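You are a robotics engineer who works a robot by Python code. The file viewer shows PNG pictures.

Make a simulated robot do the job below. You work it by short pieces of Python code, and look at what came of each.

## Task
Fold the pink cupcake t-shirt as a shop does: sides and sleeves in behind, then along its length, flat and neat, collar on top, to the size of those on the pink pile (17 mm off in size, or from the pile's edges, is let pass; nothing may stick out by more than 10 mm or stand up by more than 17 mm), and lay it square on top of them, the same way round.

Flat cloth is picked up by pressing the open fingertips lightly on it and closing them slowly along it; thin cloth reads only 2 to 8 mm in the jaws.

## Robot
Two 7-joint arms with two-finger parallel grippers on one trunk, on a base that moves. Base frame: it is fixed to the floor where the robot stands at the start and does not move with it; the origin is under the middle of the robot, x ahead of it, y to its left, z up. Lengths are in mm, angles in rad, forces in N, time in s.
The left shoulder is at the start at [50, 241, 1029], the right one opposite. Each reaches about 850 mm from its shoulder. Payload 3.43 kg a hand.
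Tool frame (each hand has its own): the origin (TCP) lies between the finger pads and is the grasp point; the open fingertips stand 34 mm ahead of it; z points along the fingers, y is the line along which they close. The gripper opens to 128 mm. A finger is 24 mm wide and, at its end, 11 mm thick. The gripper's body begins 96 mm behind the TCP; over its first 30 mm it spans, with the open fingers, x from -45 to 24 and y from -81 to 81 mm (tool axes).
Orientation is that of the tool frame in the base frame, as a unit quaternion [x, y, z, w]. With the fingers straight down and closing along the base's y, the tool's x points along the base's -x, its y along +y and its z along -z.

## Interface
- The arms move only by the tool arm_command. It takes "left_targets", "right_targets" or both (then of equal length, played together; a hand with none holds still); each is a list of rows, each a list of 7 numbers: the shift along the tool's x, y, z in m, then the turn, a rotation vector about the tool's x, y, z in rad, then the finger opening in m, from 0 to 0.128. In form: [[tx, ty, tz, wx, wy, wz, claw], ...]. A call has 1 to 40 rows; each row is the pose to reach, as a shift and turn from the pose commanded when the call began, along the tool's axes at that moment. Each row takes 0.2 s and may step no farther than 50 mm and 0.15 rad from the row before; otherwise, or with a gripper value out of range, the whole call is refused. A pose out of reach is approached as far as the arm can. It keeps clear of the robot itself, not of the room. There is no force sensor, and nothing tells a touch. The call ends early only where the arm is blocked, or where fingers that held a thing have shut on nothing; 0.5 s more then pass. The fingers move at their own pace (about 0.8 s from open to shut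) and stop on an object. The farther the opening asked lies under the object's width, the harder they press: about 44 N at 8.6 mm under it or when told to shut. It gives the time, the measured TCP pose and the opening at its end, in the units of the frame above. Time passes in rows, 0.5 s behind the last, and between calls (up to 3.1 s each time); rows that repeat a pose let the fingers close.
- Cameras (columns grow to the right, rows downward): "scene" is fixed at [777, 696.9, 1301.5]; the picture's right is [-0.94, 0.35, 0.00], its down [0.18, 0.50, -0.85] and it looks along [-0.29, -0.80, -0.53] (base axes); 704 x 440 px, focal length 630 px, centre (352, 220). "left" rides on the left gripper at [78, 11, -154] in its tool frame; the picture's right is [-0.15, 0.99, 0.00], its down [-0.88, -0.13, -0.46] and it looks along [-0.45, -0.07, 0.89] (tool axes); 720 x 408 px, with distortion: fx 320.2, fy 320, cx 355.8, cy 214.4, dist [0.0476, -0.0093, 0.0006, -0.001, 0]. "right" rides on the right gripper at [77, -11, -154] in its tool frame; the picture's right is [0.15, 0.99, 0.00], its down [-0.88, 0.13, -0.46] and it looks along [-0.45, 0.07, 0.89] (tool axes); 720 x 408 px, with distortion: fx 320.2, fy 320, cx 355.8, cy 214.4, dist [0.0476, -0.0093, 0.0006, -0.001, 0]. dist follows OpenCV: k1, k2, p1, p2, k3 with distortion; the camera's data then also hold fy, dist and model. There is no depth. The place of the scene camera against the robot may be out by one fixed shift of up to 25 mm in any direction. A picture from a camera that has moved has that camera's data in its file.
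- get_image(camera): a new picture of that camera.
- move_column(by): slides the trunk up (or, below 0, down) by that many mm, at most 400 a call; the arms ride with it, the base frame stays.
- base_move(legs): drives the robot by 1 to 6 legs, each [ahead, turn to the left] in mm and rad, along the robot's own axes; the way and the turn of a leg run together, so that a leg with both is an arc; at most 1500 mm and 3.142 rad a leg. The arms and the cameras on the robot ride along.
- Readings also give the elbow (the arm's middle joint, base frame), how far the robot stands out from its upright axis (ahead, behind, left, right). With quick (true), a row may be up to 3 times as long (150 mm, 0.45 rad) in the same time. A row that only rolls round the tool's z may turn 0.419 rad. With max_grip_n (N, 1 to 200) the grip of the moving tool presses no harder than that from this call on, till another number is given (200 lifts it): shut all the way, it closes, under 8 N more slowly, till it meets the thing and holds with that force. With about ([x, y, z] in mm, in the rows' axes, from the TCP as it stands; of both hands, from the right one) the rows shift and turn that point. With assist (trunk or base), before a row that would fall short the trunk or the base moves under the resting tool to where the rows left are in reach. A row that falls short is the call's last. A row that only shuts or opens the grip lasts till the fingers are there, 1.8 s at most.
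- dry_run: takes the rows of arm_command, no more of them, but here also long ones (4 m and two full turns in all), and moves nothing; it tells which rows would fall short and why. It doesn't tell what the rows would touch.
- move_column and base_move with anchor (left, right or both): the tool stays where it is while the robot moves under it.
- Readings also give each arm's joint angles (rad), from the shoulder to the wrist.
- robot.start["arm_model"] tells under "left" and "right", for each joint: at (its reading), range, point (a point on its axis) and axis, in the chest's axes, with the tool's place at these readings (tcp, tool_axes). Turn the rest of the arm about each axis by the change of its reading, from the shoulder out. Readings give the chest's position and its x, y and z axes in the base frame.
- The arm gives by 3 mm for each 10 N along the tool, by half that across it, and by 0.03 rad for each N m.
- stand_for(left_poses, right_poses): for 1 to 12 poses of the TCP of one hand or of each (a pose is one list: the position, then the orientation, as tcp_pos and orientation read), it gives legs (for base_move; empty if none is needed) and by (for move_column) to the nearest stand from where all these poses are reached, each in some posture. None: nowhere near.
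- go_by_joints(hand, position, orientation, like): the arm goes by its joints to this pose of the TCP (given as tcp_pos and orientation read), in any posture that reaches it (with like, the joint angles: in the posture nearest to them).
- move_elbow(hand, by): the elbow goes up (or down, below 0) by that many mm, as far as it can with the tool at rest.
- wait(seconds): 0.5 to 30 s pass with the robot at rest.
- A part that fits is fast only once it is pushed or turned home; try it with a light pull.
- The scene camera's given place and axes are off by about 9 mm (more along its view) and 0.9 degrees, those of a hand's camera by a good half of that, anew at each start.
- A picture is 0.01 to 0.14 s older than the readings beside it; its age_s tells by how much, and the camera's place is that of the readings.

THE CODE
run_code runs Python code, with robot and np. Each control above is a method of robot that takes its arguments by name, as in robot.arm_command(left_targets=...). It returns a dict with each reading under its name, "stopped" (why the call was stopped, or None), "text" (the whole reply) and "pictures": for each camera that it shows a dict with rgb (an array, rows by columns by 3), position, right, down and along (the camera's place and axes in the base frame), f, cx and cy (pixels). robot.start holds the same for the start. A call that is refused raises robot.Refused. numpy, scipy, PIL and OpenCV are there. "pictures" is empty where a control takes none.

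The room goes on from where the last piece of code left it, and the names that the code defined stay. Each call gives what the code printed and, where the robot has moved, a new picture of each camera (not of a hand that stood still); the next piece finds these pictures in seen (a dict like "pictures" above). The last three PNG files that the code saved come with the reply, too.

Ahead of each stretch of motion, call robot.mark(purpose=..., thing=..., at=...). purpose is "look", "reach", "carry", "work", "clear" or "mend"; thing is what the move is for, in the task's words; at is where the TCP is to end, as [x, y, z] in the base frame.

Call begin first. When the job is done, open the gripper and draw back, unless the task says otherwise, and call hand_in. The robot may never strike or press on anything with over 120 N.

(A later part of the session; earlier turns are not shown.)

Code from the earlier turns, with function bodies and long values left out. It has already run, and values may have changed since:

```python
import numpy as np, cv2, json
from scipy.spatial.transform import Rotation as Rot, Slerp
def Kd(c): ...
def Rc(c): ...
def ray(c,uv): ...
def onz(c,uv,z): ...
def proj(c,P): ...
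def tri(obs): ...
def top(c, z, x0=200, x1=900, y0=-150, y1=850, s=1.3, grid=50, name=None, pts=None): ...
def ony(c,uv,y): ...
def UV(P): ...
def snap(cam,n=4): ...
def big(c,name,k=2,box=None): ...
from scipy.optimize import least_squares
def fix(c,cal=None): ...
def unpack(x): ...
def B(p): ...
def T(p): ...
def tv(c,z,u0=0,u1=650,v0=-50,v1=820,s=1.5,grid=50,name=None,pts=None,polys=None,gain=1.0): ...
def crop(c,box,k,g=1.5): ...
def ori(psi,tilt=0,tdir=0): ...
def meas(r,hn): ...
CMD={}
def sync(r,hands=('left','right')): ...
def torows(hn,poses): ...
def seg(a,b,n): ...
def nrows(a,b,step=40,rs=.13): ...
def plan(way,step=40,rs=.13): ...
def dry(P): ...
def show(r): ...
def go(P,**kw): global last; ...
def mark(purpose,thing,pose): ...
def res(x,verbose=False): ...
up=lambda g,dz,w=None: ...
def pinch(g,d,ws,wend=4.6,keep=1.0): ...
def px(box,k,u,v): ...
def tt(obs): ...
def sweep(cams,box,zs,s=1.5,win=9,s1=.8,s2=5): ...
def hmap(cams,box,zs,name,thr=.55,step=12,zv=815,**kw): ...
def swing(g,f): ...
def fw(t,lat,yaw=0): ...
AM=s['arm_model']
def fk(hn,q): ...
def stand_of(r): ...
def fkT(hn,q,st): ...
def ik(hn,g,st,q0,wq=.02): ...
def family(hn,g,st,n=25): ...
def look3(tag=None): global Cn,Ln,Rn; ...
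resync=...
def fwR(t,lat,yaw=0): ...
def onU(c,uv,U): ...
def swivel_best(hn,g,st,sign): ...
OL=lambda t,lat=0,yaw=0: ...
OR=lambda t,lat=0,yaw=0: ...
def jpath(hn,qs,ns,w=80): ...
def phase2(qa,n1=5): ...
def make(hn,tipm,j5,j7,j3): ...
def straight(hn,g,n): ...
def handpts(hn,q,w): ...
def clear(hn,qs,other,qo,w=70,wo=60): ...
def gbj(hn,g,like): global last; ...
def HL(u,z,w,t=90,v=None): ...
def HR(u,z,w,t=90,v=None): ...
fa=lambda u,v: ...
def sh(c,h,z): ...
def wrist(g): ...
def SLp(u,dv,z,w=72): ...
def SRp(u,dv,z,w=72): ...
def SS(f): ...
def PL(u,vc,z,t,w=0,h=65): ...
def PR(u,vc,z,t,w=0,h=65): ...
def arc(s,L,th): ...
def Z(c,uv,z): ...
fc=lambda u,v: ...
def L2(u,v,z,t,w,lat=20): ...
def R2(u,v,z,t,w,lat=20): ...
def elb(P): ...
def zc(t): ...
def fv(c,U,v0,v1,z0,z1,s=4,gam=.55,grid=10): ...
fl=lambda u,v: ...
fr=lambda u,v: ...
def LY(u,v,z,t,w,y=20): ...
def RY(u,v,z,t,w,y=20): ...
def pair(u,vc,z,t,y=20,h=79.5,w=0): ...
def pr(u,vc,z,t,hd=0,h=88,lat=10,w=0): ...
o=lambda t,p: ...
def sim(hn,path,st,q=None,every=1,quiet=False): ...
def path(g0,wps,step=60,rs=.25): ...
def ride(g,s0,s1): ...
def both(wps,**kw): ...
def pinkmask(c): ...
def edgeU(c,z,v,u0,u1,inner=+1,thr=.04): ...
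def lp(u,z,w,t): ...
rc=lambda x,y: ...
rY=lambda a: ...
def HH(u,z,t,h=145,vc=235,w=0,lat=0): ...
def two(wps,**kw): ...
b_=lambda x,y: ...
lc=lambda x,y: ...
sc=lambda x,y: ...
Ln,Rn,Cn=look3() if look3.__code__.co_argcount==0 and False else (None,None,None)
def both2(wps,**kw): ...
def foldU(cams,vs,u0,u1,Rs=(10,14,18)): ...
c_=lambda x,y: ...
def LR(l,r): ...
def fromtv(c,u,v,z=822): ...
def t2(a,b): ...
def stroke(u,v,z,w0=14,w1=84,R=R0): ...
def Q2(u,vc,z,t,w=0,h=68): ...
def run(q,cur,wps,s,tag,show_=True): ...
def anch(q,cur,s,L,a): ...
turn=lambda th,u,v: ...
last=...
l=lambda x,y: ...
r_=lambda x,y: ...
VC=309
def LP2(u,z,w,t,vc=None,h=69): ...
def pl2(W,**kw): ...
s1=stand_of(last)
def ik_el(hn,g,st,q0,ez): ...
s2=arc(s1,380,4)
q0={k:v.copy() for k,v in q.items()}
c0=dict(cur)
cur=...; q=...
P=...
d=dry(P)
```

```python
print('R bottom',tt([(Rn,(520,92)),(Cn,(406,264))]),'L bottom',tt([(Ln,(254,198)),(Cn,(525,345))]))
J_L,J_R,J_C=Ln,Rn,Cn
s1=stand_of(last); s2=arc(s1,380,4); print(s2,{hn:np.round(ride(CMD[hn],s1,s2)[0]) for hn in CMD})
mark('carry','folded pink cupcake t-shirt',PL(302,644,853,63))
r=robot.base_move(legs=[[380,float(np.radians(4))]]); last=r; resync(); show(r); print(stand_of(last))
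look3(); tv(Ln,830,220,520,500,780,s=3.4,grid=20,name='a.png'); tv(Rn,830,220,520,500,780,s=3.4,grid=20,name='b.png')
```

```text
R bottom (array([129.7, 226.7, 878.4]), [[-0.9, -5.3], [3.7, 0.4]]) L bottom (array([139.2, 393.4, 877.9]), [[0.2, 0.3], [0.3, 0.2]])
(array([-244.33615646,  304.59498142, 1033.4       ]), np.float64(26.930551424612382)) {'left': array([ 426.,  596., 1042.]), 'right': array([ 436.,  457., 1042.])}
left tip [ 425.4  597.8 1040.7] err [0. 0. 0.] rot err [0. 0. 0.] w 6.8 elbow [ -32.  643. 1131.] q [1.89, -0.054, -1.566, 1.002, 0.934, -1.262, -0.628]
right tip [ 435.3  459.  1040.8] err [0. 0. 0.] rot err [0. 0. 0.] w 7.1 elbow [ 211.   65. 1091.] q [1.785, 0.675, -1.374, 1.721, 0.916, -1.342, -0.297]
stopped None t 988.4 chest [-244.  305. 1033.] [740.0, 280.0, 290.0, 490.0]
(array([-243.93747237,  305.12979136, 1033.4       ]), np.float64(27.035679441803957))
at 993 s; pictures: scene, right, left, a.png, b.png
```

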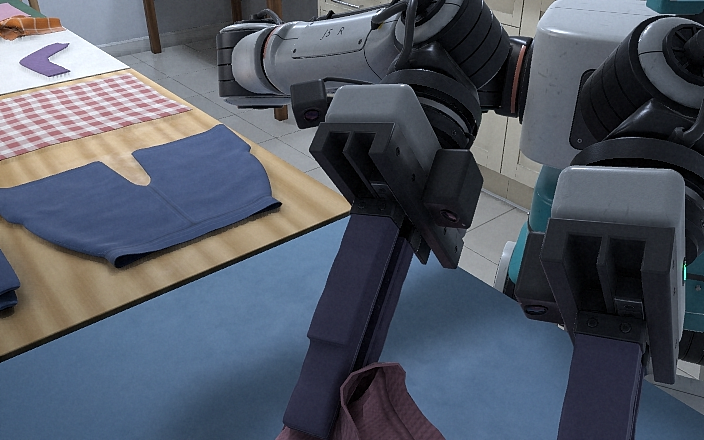

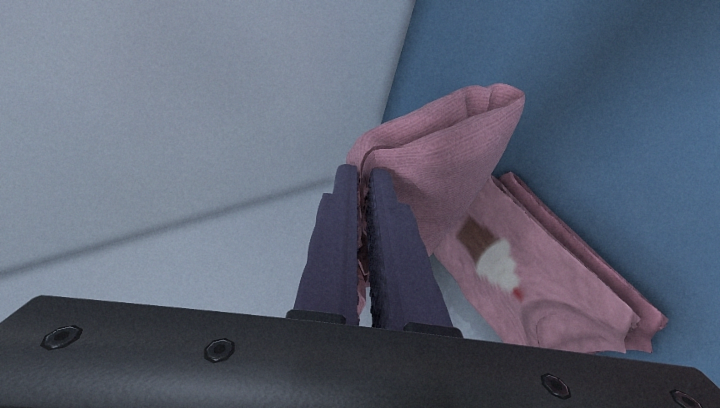

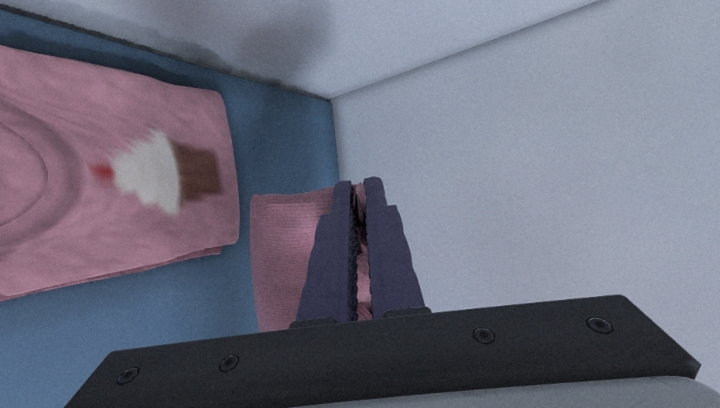

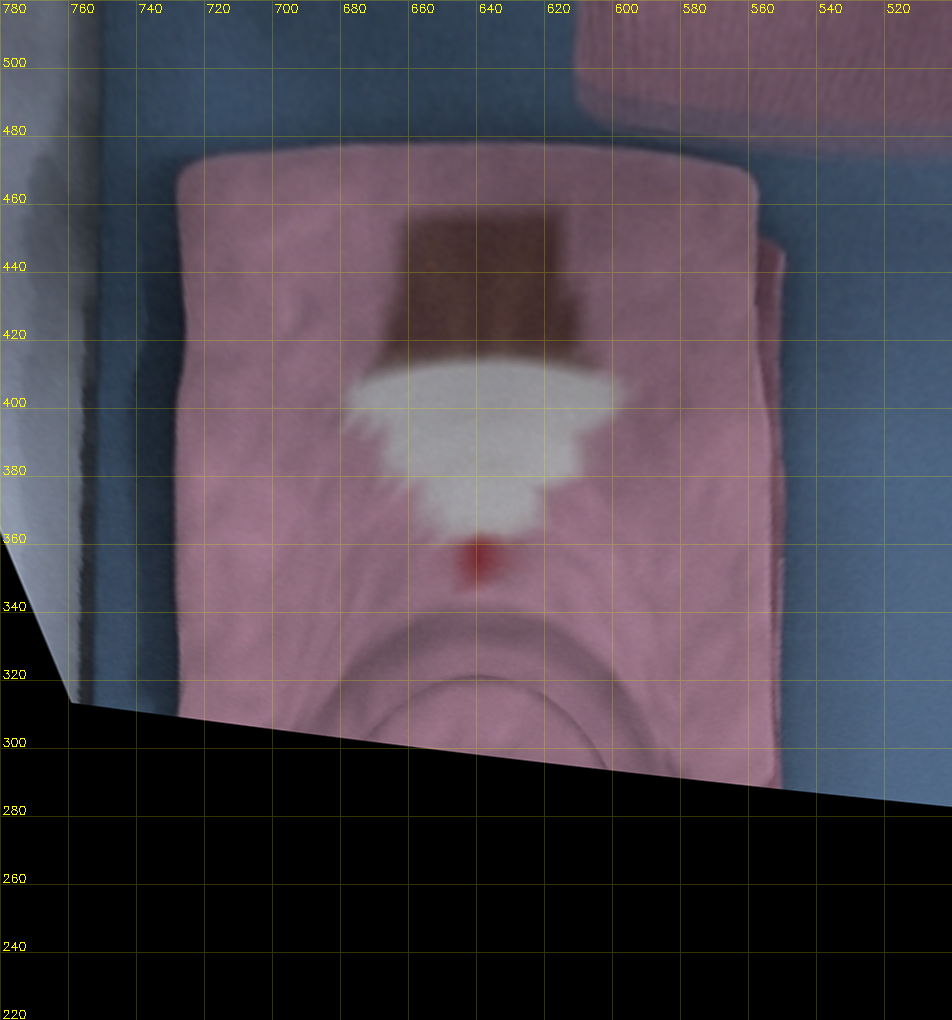

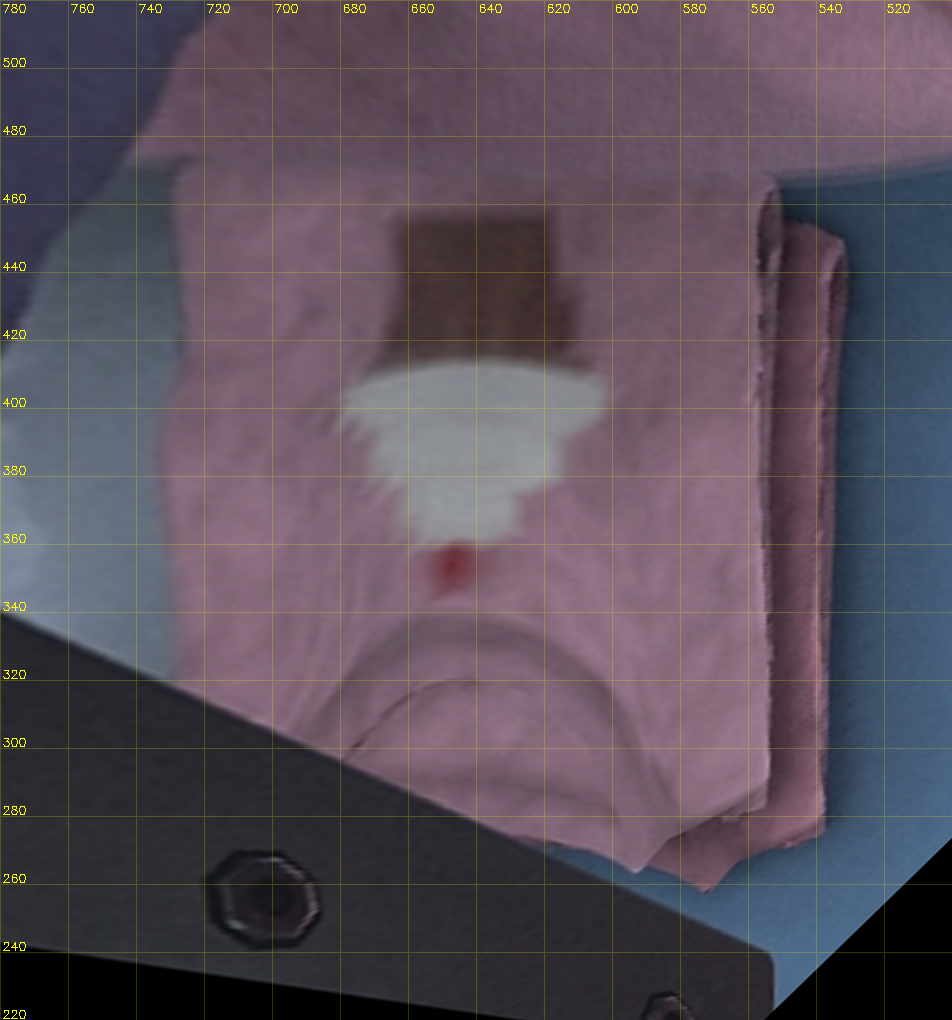

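```python
K_L,K_R=Ln,Rn
hmap([Ln,Rn],(240,500,520,760),np.arange(805,850,.5),'a.png',zv=832,step=14,thr=.5)
big(Rn,'b.png',6,(540,260,700,380)); big(J_L,'c.png',8,(250,0,390,110))
print(T(fix(Ln)['position']),T(fix(Rn)['position']),T(fix(J_L)['position']))
```

```text
[ 258.42741991  600.11684823 1165.78753881] [ 335.2433582   323.96344986 1131.54239961] [ -66.05940245  403.05683759 1165.58700169]
at 993 s; pictures: a.png, b.png, c.png
```

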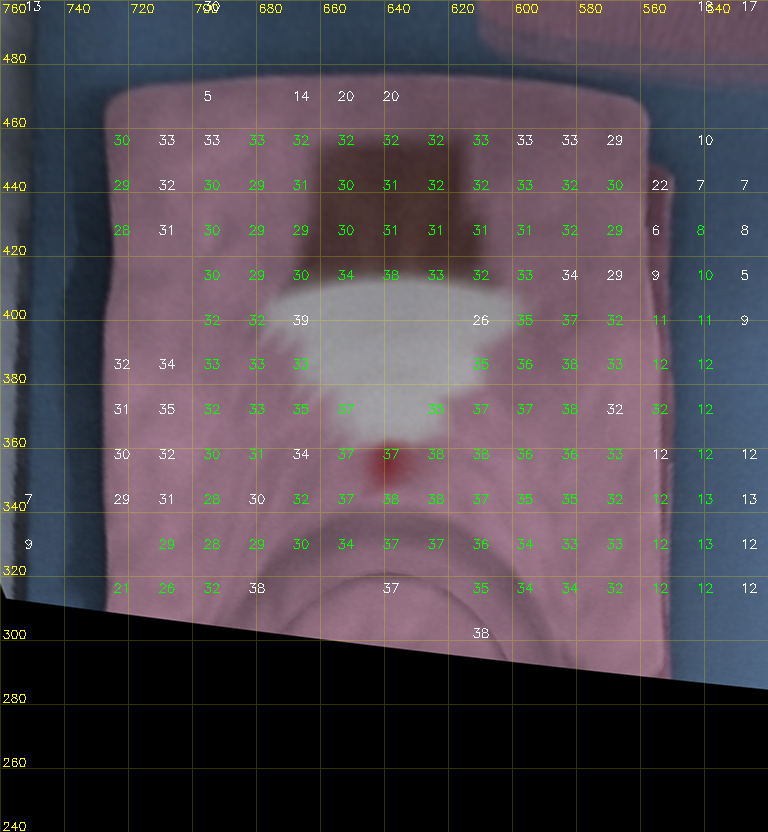

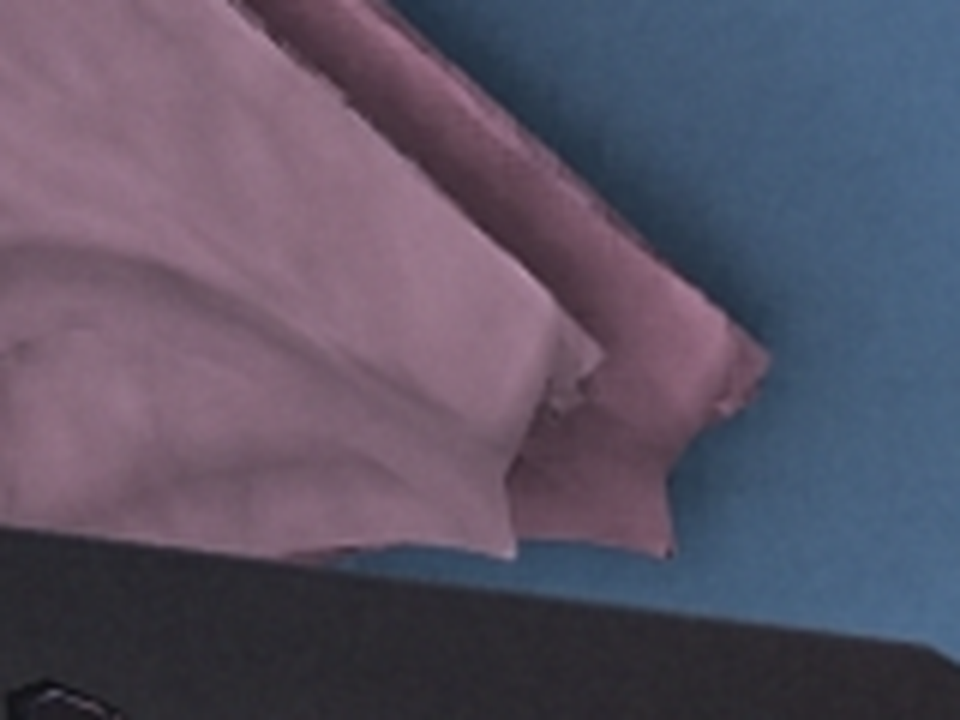

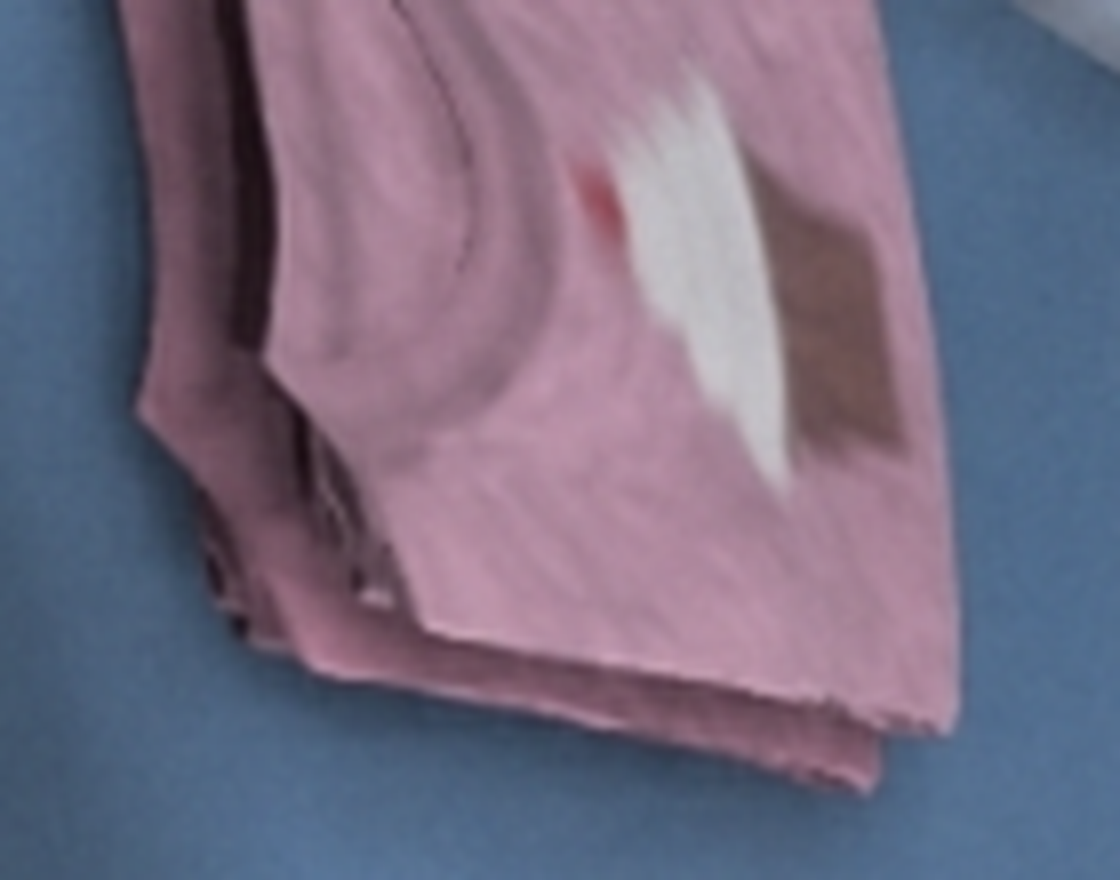

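```python
r_=lambda x,y:(540+x/6,260+y/6); j=lambda x,y:(250+x/8,y/8)
print('top tip R',tt([(Rn,r_(514,557)),(J_L,j(264,357))]))
print('low tip R',tt([(Rn,r_(673,556)),(J_L,j(137,407))]))
print('top shoulder R',tt([(Rn,r_(556,300)),(J_L,j(424,630))]))
print('top hem R',tt([(Rn,r_(603,355)),(J_L,j(385,600))]))
print('low hem R',tt([(Rn,r_(770,355)),(J_L,j(250,645))]))
print('top fold R',tt([(Ln,(238,241)),(J_L,j(955,730)),(Rn,(493,177))]))
print('low fold R',tt([(Ln,(221,253)),(J_L,j(875,790)),(Rn,(510,172))]))
print('cherry',tt([(Ln,(103,172)),(J_L,j(600,205)),(Rn,(518,293))]))
print('top fold L',Z(Ln,(218,92),828))
for v in (570,600,640,680,715): print(v,edgeU(Ln,828,v,440,479.5,-1),edgeU(J_L,828,v,440,520,-1))
```

```text
top tip R (array([263.4, 589.9, 831.4]), [[1.5, -0.5], [0.4, -0.9]])
low tip R (array([252.1, 586.2, 810.8]), [[1.6, -0.4], [0.4, -1.0]])
top shoulder R (array([290.8, 550.2, 832.4]), [[2.2, -0.7], [0.5, -1.2]])
top hem R (array([282.5, 553.5, 831.3]), [[1.0, -0.3], [0.2, -0.6]])
low hem R (array([270.7, 551.1, 808.5]), [[2.0, -0.6], [0.4, -1.0]])
top fold R (array([466.9, 555.5, 827.9]), [[-3.0, 2.9], [-0.6, -1.4], [-3.9, -1.7]])
low fold R (array([457.1, 545. , 811.2]), [[-0.8, 1.2], [0.0, -1.3], [-0.1, -1.3]])
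cherry (array([353.2, 636.7, 836.7]), [[0.5, 1.2], [0.1, -1.6], [0.9, -0.7]])
top fold L [[470. 728. 828.]]
570 474.0 471.75
600 478.5 476.5
640 479.25 478.75
680 479.25 476.25
715 475.75 nan
at 993 s; pictures: none, as the robot has not moved
```

```python
mark('carry','folded pink cupcake t-shirt',PL(306,644,853,63))
r=robot.move_elbow(hand='left',by=70); last=r; show(r)
hh=69.5
P=pl2([Q2(440,610,1036,56,0,hh),Q2(446,646,1018,57,0,hh),Q2(446,646,1006,57,0,hh)],step=[16,12,8],rs=.05)
elb(P)
d=dry(P)
```

```text
left tip [ 424.7  597.  1042.1] err [-0.6 -0.8  1.4] rot err [ 0.    -0.004  0.   ] w 6.8 elbow [ -54.  611. 1196.] q [2.162, -0.122, -2.07, 1.004, 1.403, -0.997, -0.501]
right tip [ 434.7  458.5 1041.8] err [-0.6 -0.5  1. ] rot err [ 0.002 -0.004 -0.001] w 7.1 elbow [ 211.   66. 1091.] q [1.785, 0.675, -1.372, 1.721, 0.916, -1.342, -0.295]
stopped None t 995.3 chest [-244.  305. 1033.] [740.0, 280.0, 300.0, 490.0]
[(621, 554), (629, 555), (638, 555), (646, 556), (654, 558), (661, 560), (665, 560), (670, 561), (674, 561), (677, 562), (678, 561), (679, 560)]
every row is in reach
at 996 s; pictures: scene
```

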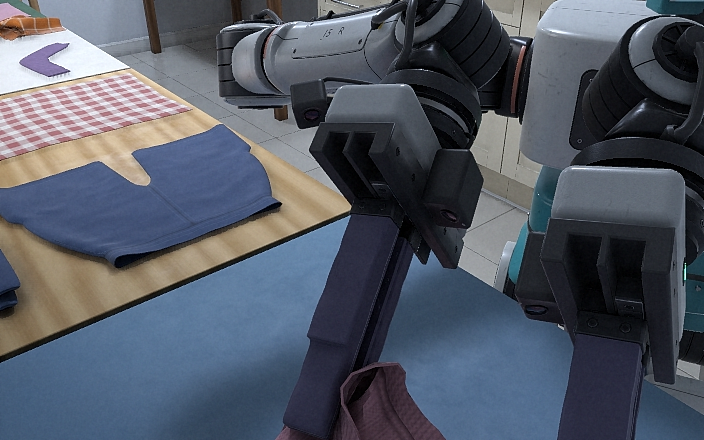

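```python
print('scene cam',T(np.array([777,696.9,1301.5])).round())
r=go(P)
look3(); big(Rn,'a.png',5,(380,20,620,260)); big(Ln,'b.png',4,(60,100,380,380))
```

```text
scene cam [ 544.  632. 1302.]
left tip [ 445.5  715.1 1007.6] err [-0.5 -0.4  1.6] rot err [0.002 0.002 0.002] w 6.8 elbow [ -62.  680. 1161.] q [2.026, 0.087, -2.096, 0.956, 1.354, -0.763, -0.716]
right tip [ 445.7  576.5 1007.6] err [-0.3  0.   1.6] rot err [ 0.008  0.    -0.   ] w 7.1 elbow [ 206.  190. 1083.] q [1.728, 0.278, -1.443, 1.332, 0.742, -1.312, -0.182]
stopped None t 998.8 chest [-245.  305. 1033.] [810.0, 280.0, 330.0, 370.0]
at 1004 s; pictures: scene, right, left, a.png, b.png
```

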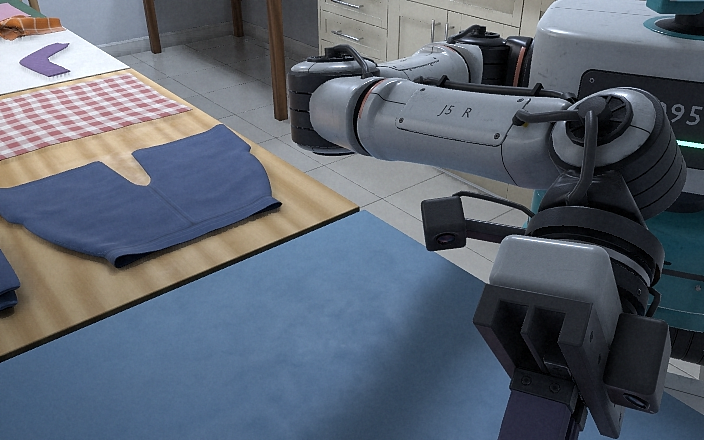

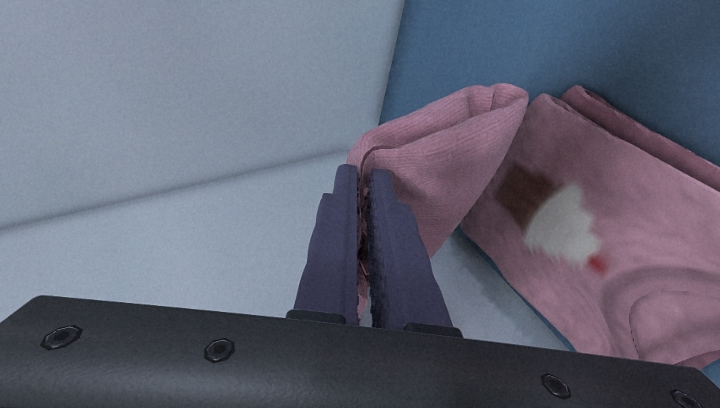

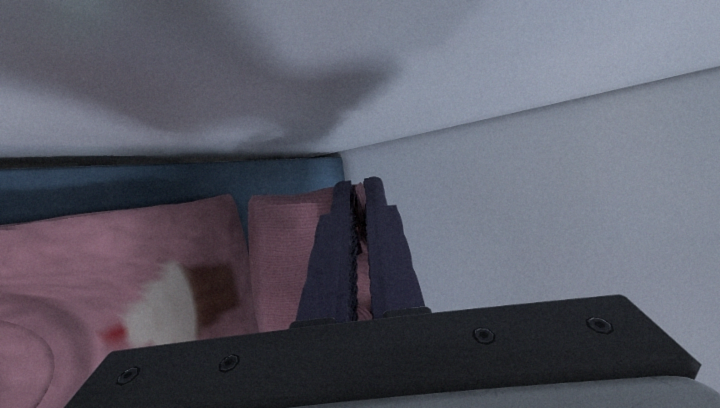

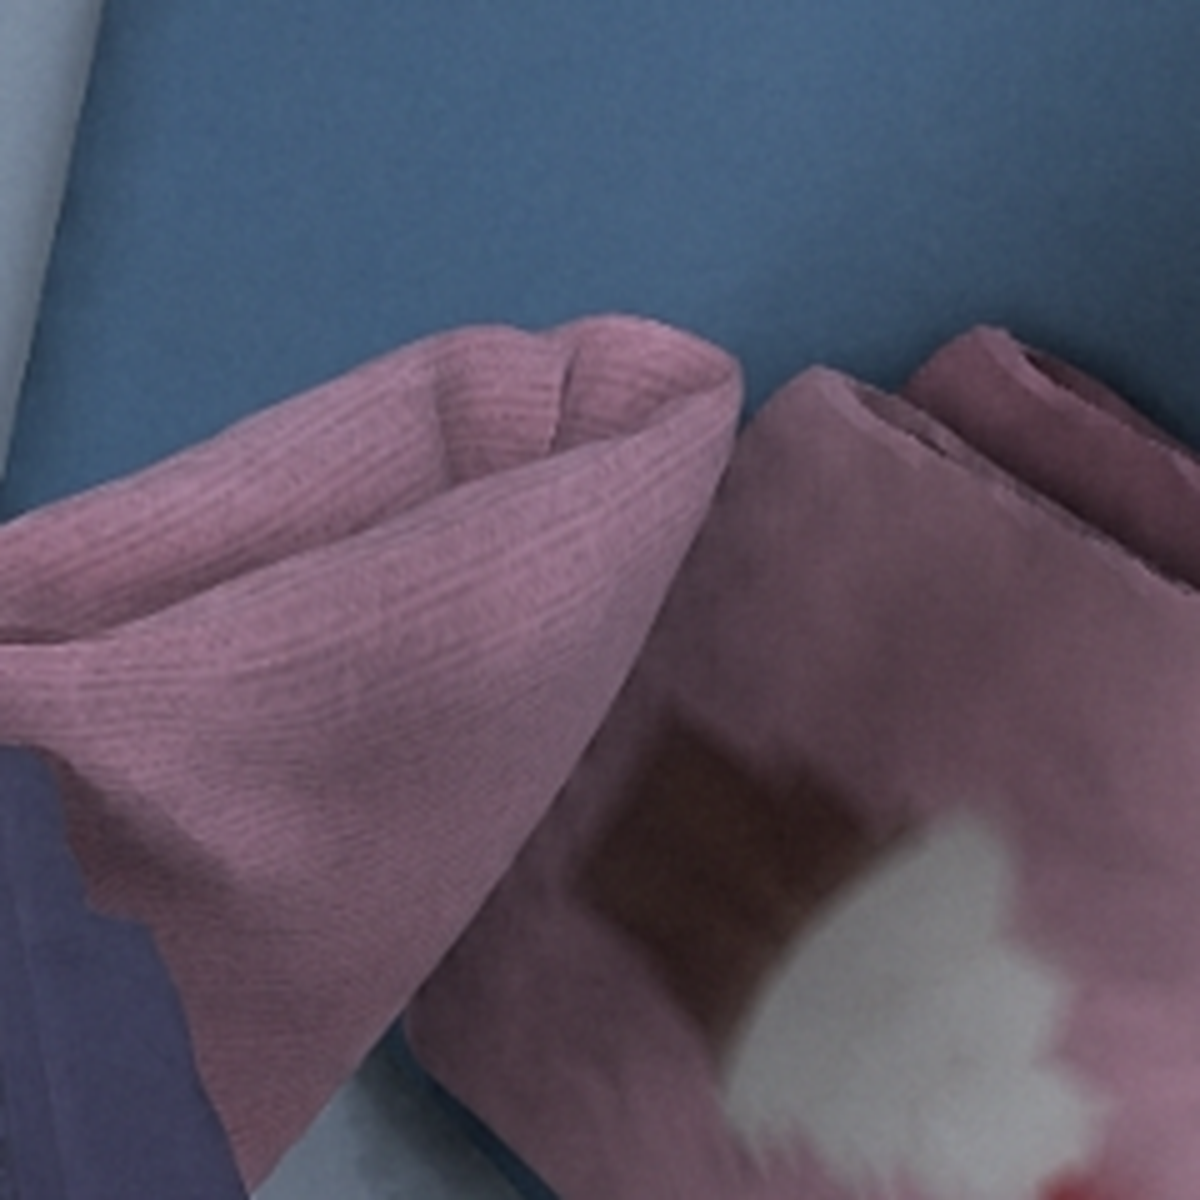

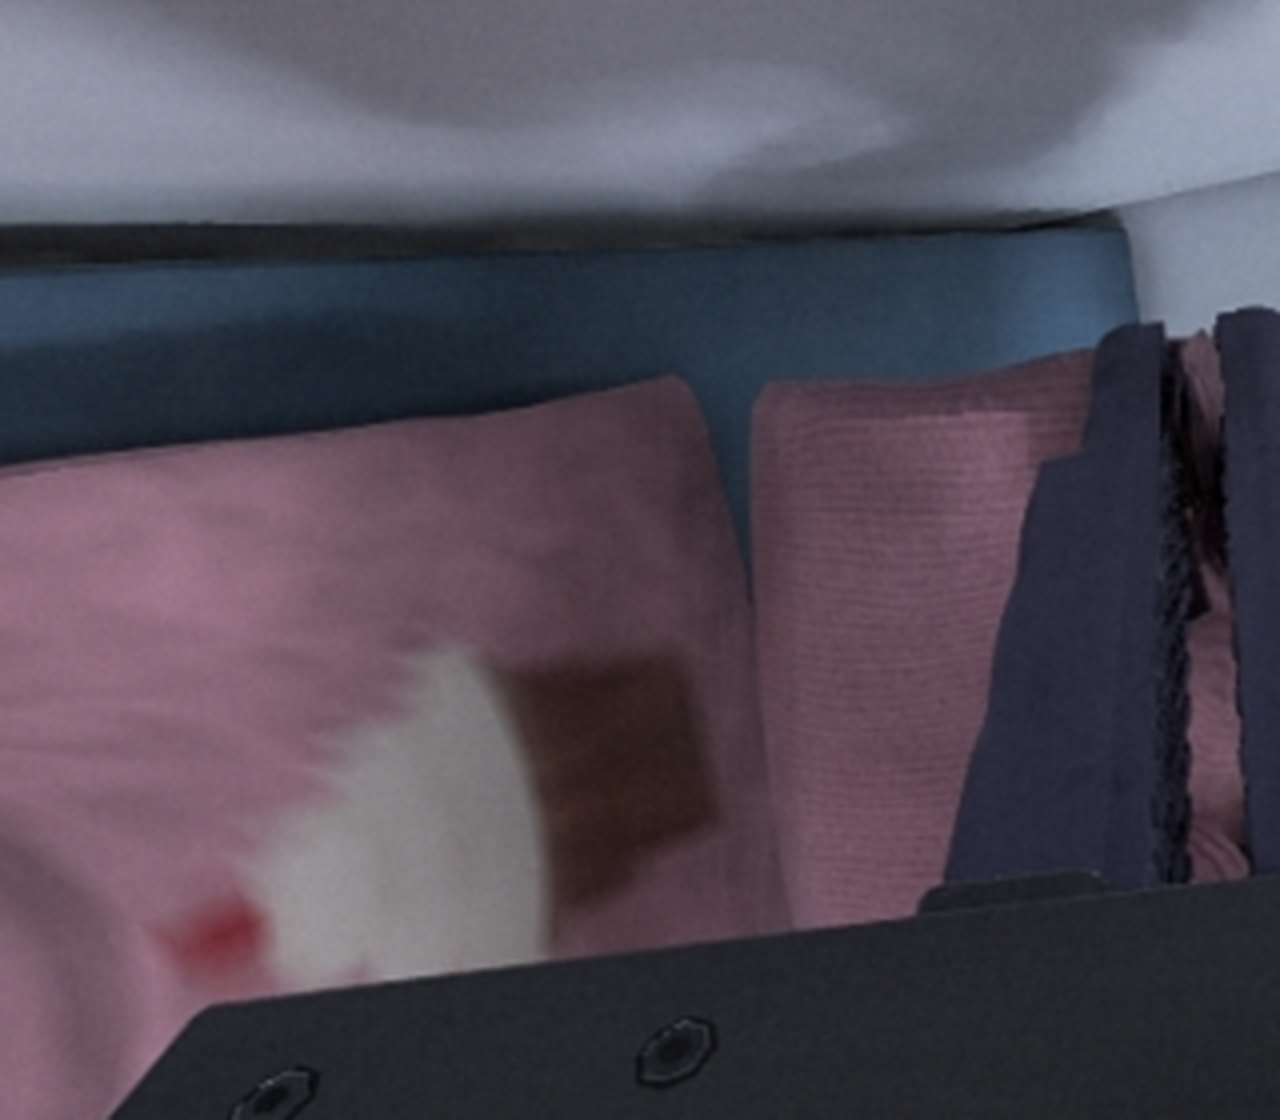

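```python
for z in (838,843,848,853): print(z,'R',Z(Rn,(528,95),z),Z(Rn,(503,84),z+8),'L',Z(Ln,(250,197),z),'mid',Z(Ln,(252,280),z))
print('pile R',Z(Rn,(544,93),829),'pile L',Z(Ln,(229,194),828))
print(T(fix(Ln)['position']),T(fix(Rn)['position']))
```

```text
838 R [[473. 559. 838.]] [[493. 559. 846.]] L [[488. 722. 838.]] mid [[472. 637. 838.]]
843 R [[470. 557. 843.]] [[490. 557. 851.]] L [[484. 723. 843.]] mid [[468. 638. 843.]]
848 R [[468. 555. 848.]] [[487. 554. 856.]] L [[480. 723. 848.]] mid [[465. 640. 848.]]
853 R [[465. 553. 853.]] [[484. 552. 861.]] L [[477. 723. 853.]] mid [[462. 641. 853.]]
pile R [[467. 556. 829.]] pile L [[471. 729. 828.]]
[ 278.54972745  729.12681158 1129.45795422] [ 335.61389151  449.03147299 1094.65489472]
at 1004 s; pictures: none, as the robot has not moved
```

```python
def Q3(u,vc,z,t,dl=0,dr=0,w=0,h=69.5): return {'left':PL(u+dl,vc,z,t,w,h),'right':PR(u+dr,vc,z,t,w,h)}
P=pl2([Q3(446,645.5,1001,57,-4,3),Q3(445,645.5,993,57,-4,3),Q3(434,645.5,986,57,-3,2),Q3(418,645,977,57,-2,1)],step=7,rs=.05)
elb(P)
d=dry(P)
if 'every row' in d['text']:
    r=go(P)
    look3(); big(Rn,'a.png',5,(340,20,580,260)); big(Ln,'b.png',4,(60,100,380,380))
```

```text
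[(684, 555), (685, 554), (685, 553), (689, 547), (693, 542), (696, 536), (700, 531), (703, 525)]
every row is in reach
left tip [415.3 714.2 978. ] err [-0.7 -0.3  1. ] rot err [0.003 0.001 0.001] w 6.8 elbow [ -82.  701. 1172.] q [2.075, 0.176, -2.169, 1.208, 1.21, -0.745, -0.482]
right tip [418.8 575.5 977.9] err [-0.2  0.   0.9] rot err [0.004 0.    0.001] w 7.1 elbow [ 209.  185. 1074.] q [1.7, 0.298, -1.487, 1.463, 0.698, -1.358, -0.066]
stopped None t 1009.4 chest [-244.  305. 1033.] [780.0, 280.0, 350.0, 370.0]
at 1010 s; pictures: scene, right, left, a.png, b.png
```

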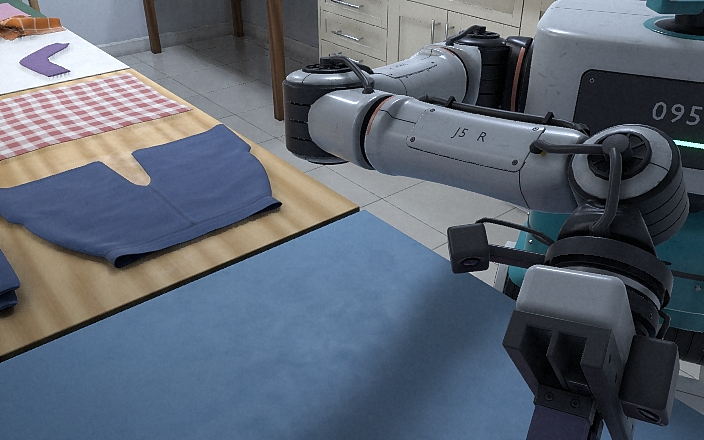

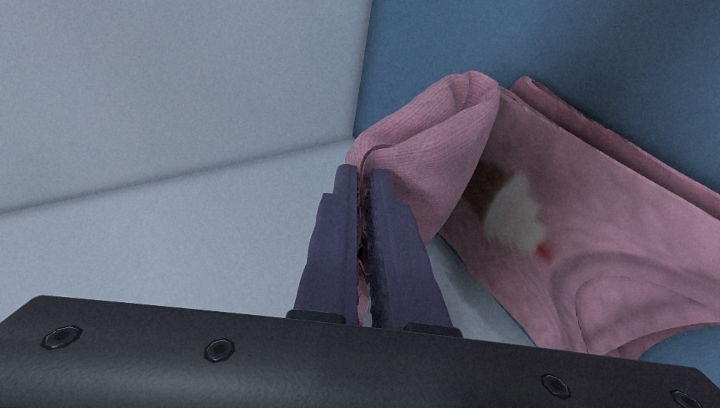

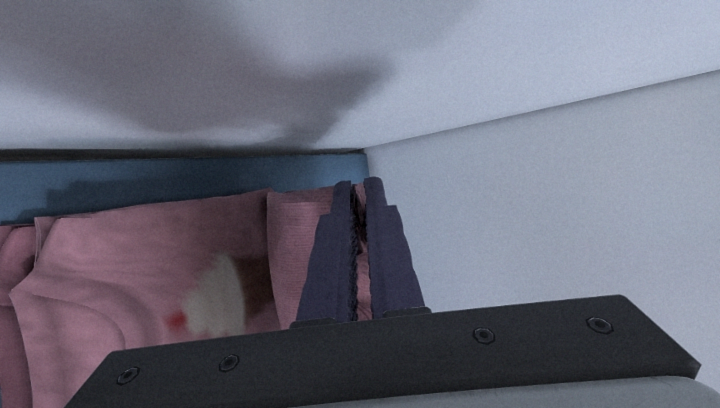

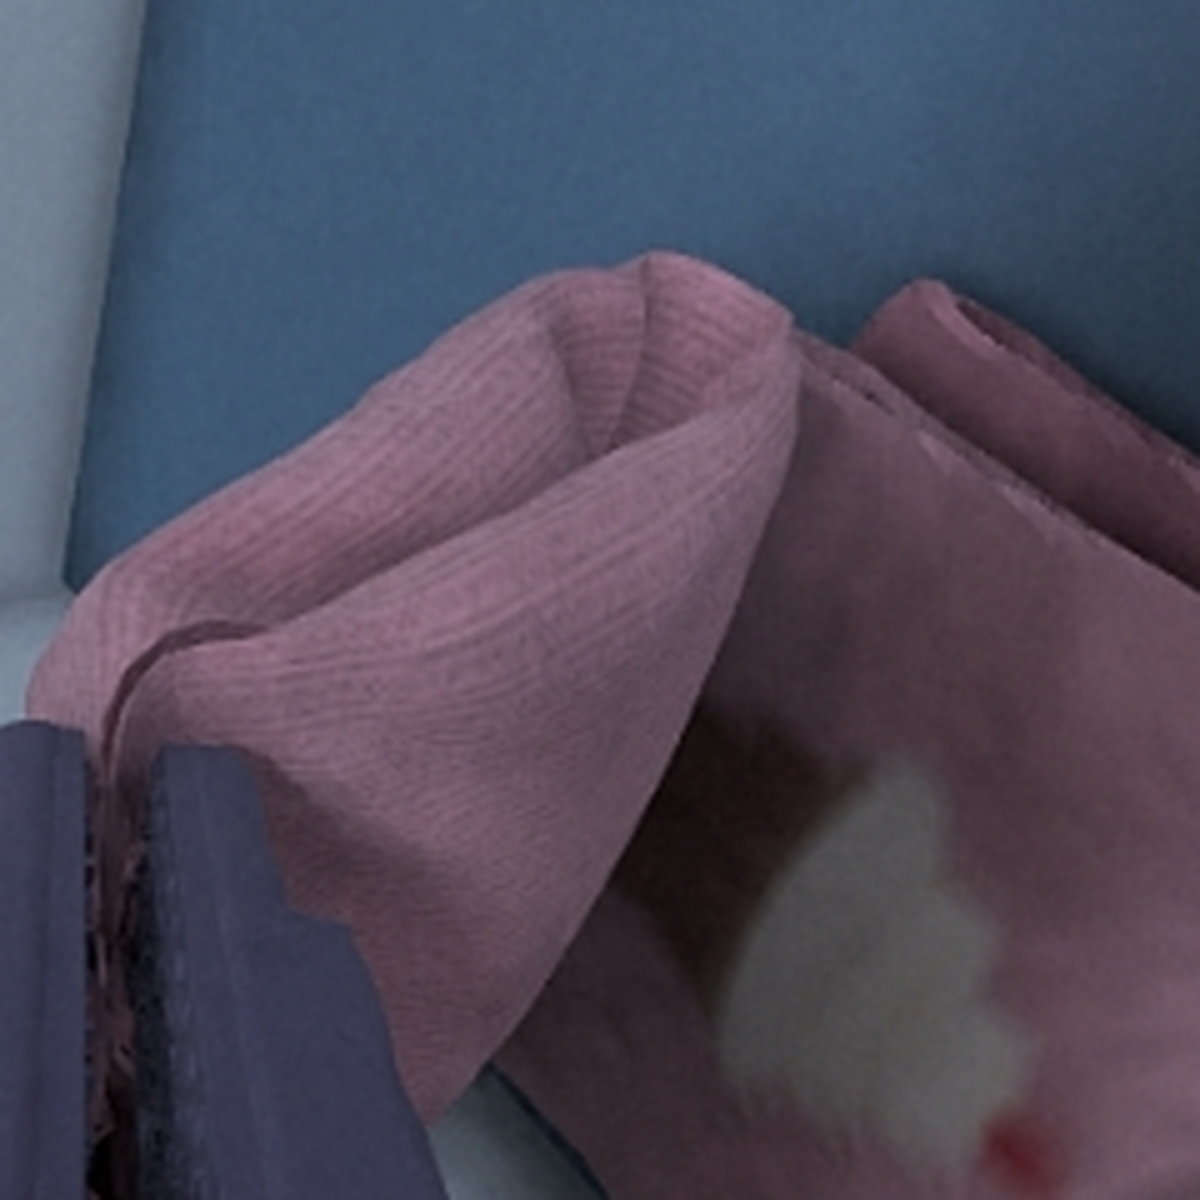

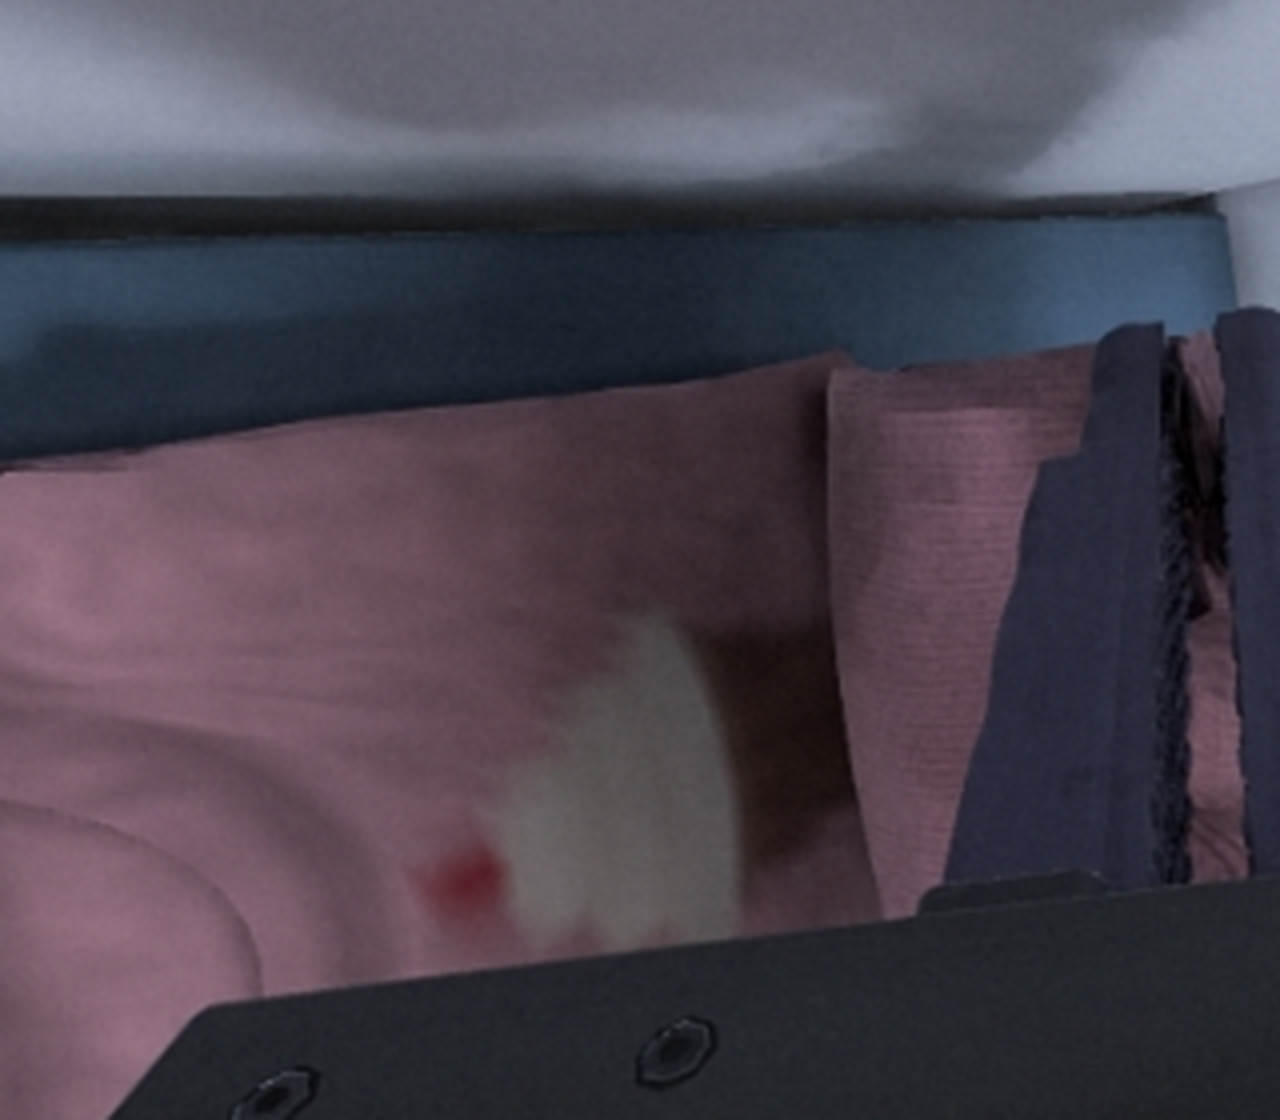

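```python
r=robot.base_move(legs=[[-62,0]],anchor='both'); last=r; resync(); show(r); print(stand_of(last))
P=pl2([Q3(398,645,966,57,-1,1),Q3(375,644.5,948,58),Q3(352,644.5,924,59)],step=9,rs=.05)
elb(P)
d=dry(P)
if 'every row' in d['text']:
    r=go(P)
    look3(); big(Rn,'a.png',5,(300,0,540,240)); big(Ln,'b.png',4,(120,100,440,380))
```

```text
left tip [415.1 713.9 978.3] err [0. 0. 0.] rot err [0. 0. 0.] w 6.8 elbow [ -97.  643. 1124.] q [1.899, 0.035, -2.072, 0.738, 1.391, -0.698, -0.866]
right tip [418.8 575.8 978. ] err [0. 0. 0.] rot err [0. 0. 0.] w 7.1 elbow [ 143.  192. 1069.] q [1.681, 0.178, -1.471, 1.124, 0.714, -1.19, -0.218]
stopped None t 1011.8 chest [-300.  277. 1033.] [840.0, 280.0, 310.0, 340.0]
(array([-299.72015205,  276.72094329, 1033.2       ]), np.float64(27.027579442414165))
[(650, 577), (657, 570), (663, 564), (668, 557), (673, 551), (678, 544), (683, 538), (687, 531), (692, 524), (697, 518), (701, 511)]
every row is in reach
left tip [351.8 714.2 924.6] err [-0.2  0.2  0.6] rot err [0.003 0.001 0.001] w 6.8 elbow [-142.  706. 1134.] q [1.946, 0.283, -2.131, 1.293, 0.918, -0.728, -0.319]
right tip [351.5 574.9 923.7] err [-0.5 -0.1 -0.3] rot err [-0.001  0.003  0.   ] w 7.1 elbow [ 149.  183. 1041.] q [1.595, 0.215, -1.534, 1.428, 0.553, -1.344, 0.023]
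stopped None t 1015.1 chest [-300.  277. 1033.] [790.0, 280.0, 390.0, 350.0]
at 1015 s; pictures: scene, right, left, a.png, b.png
```

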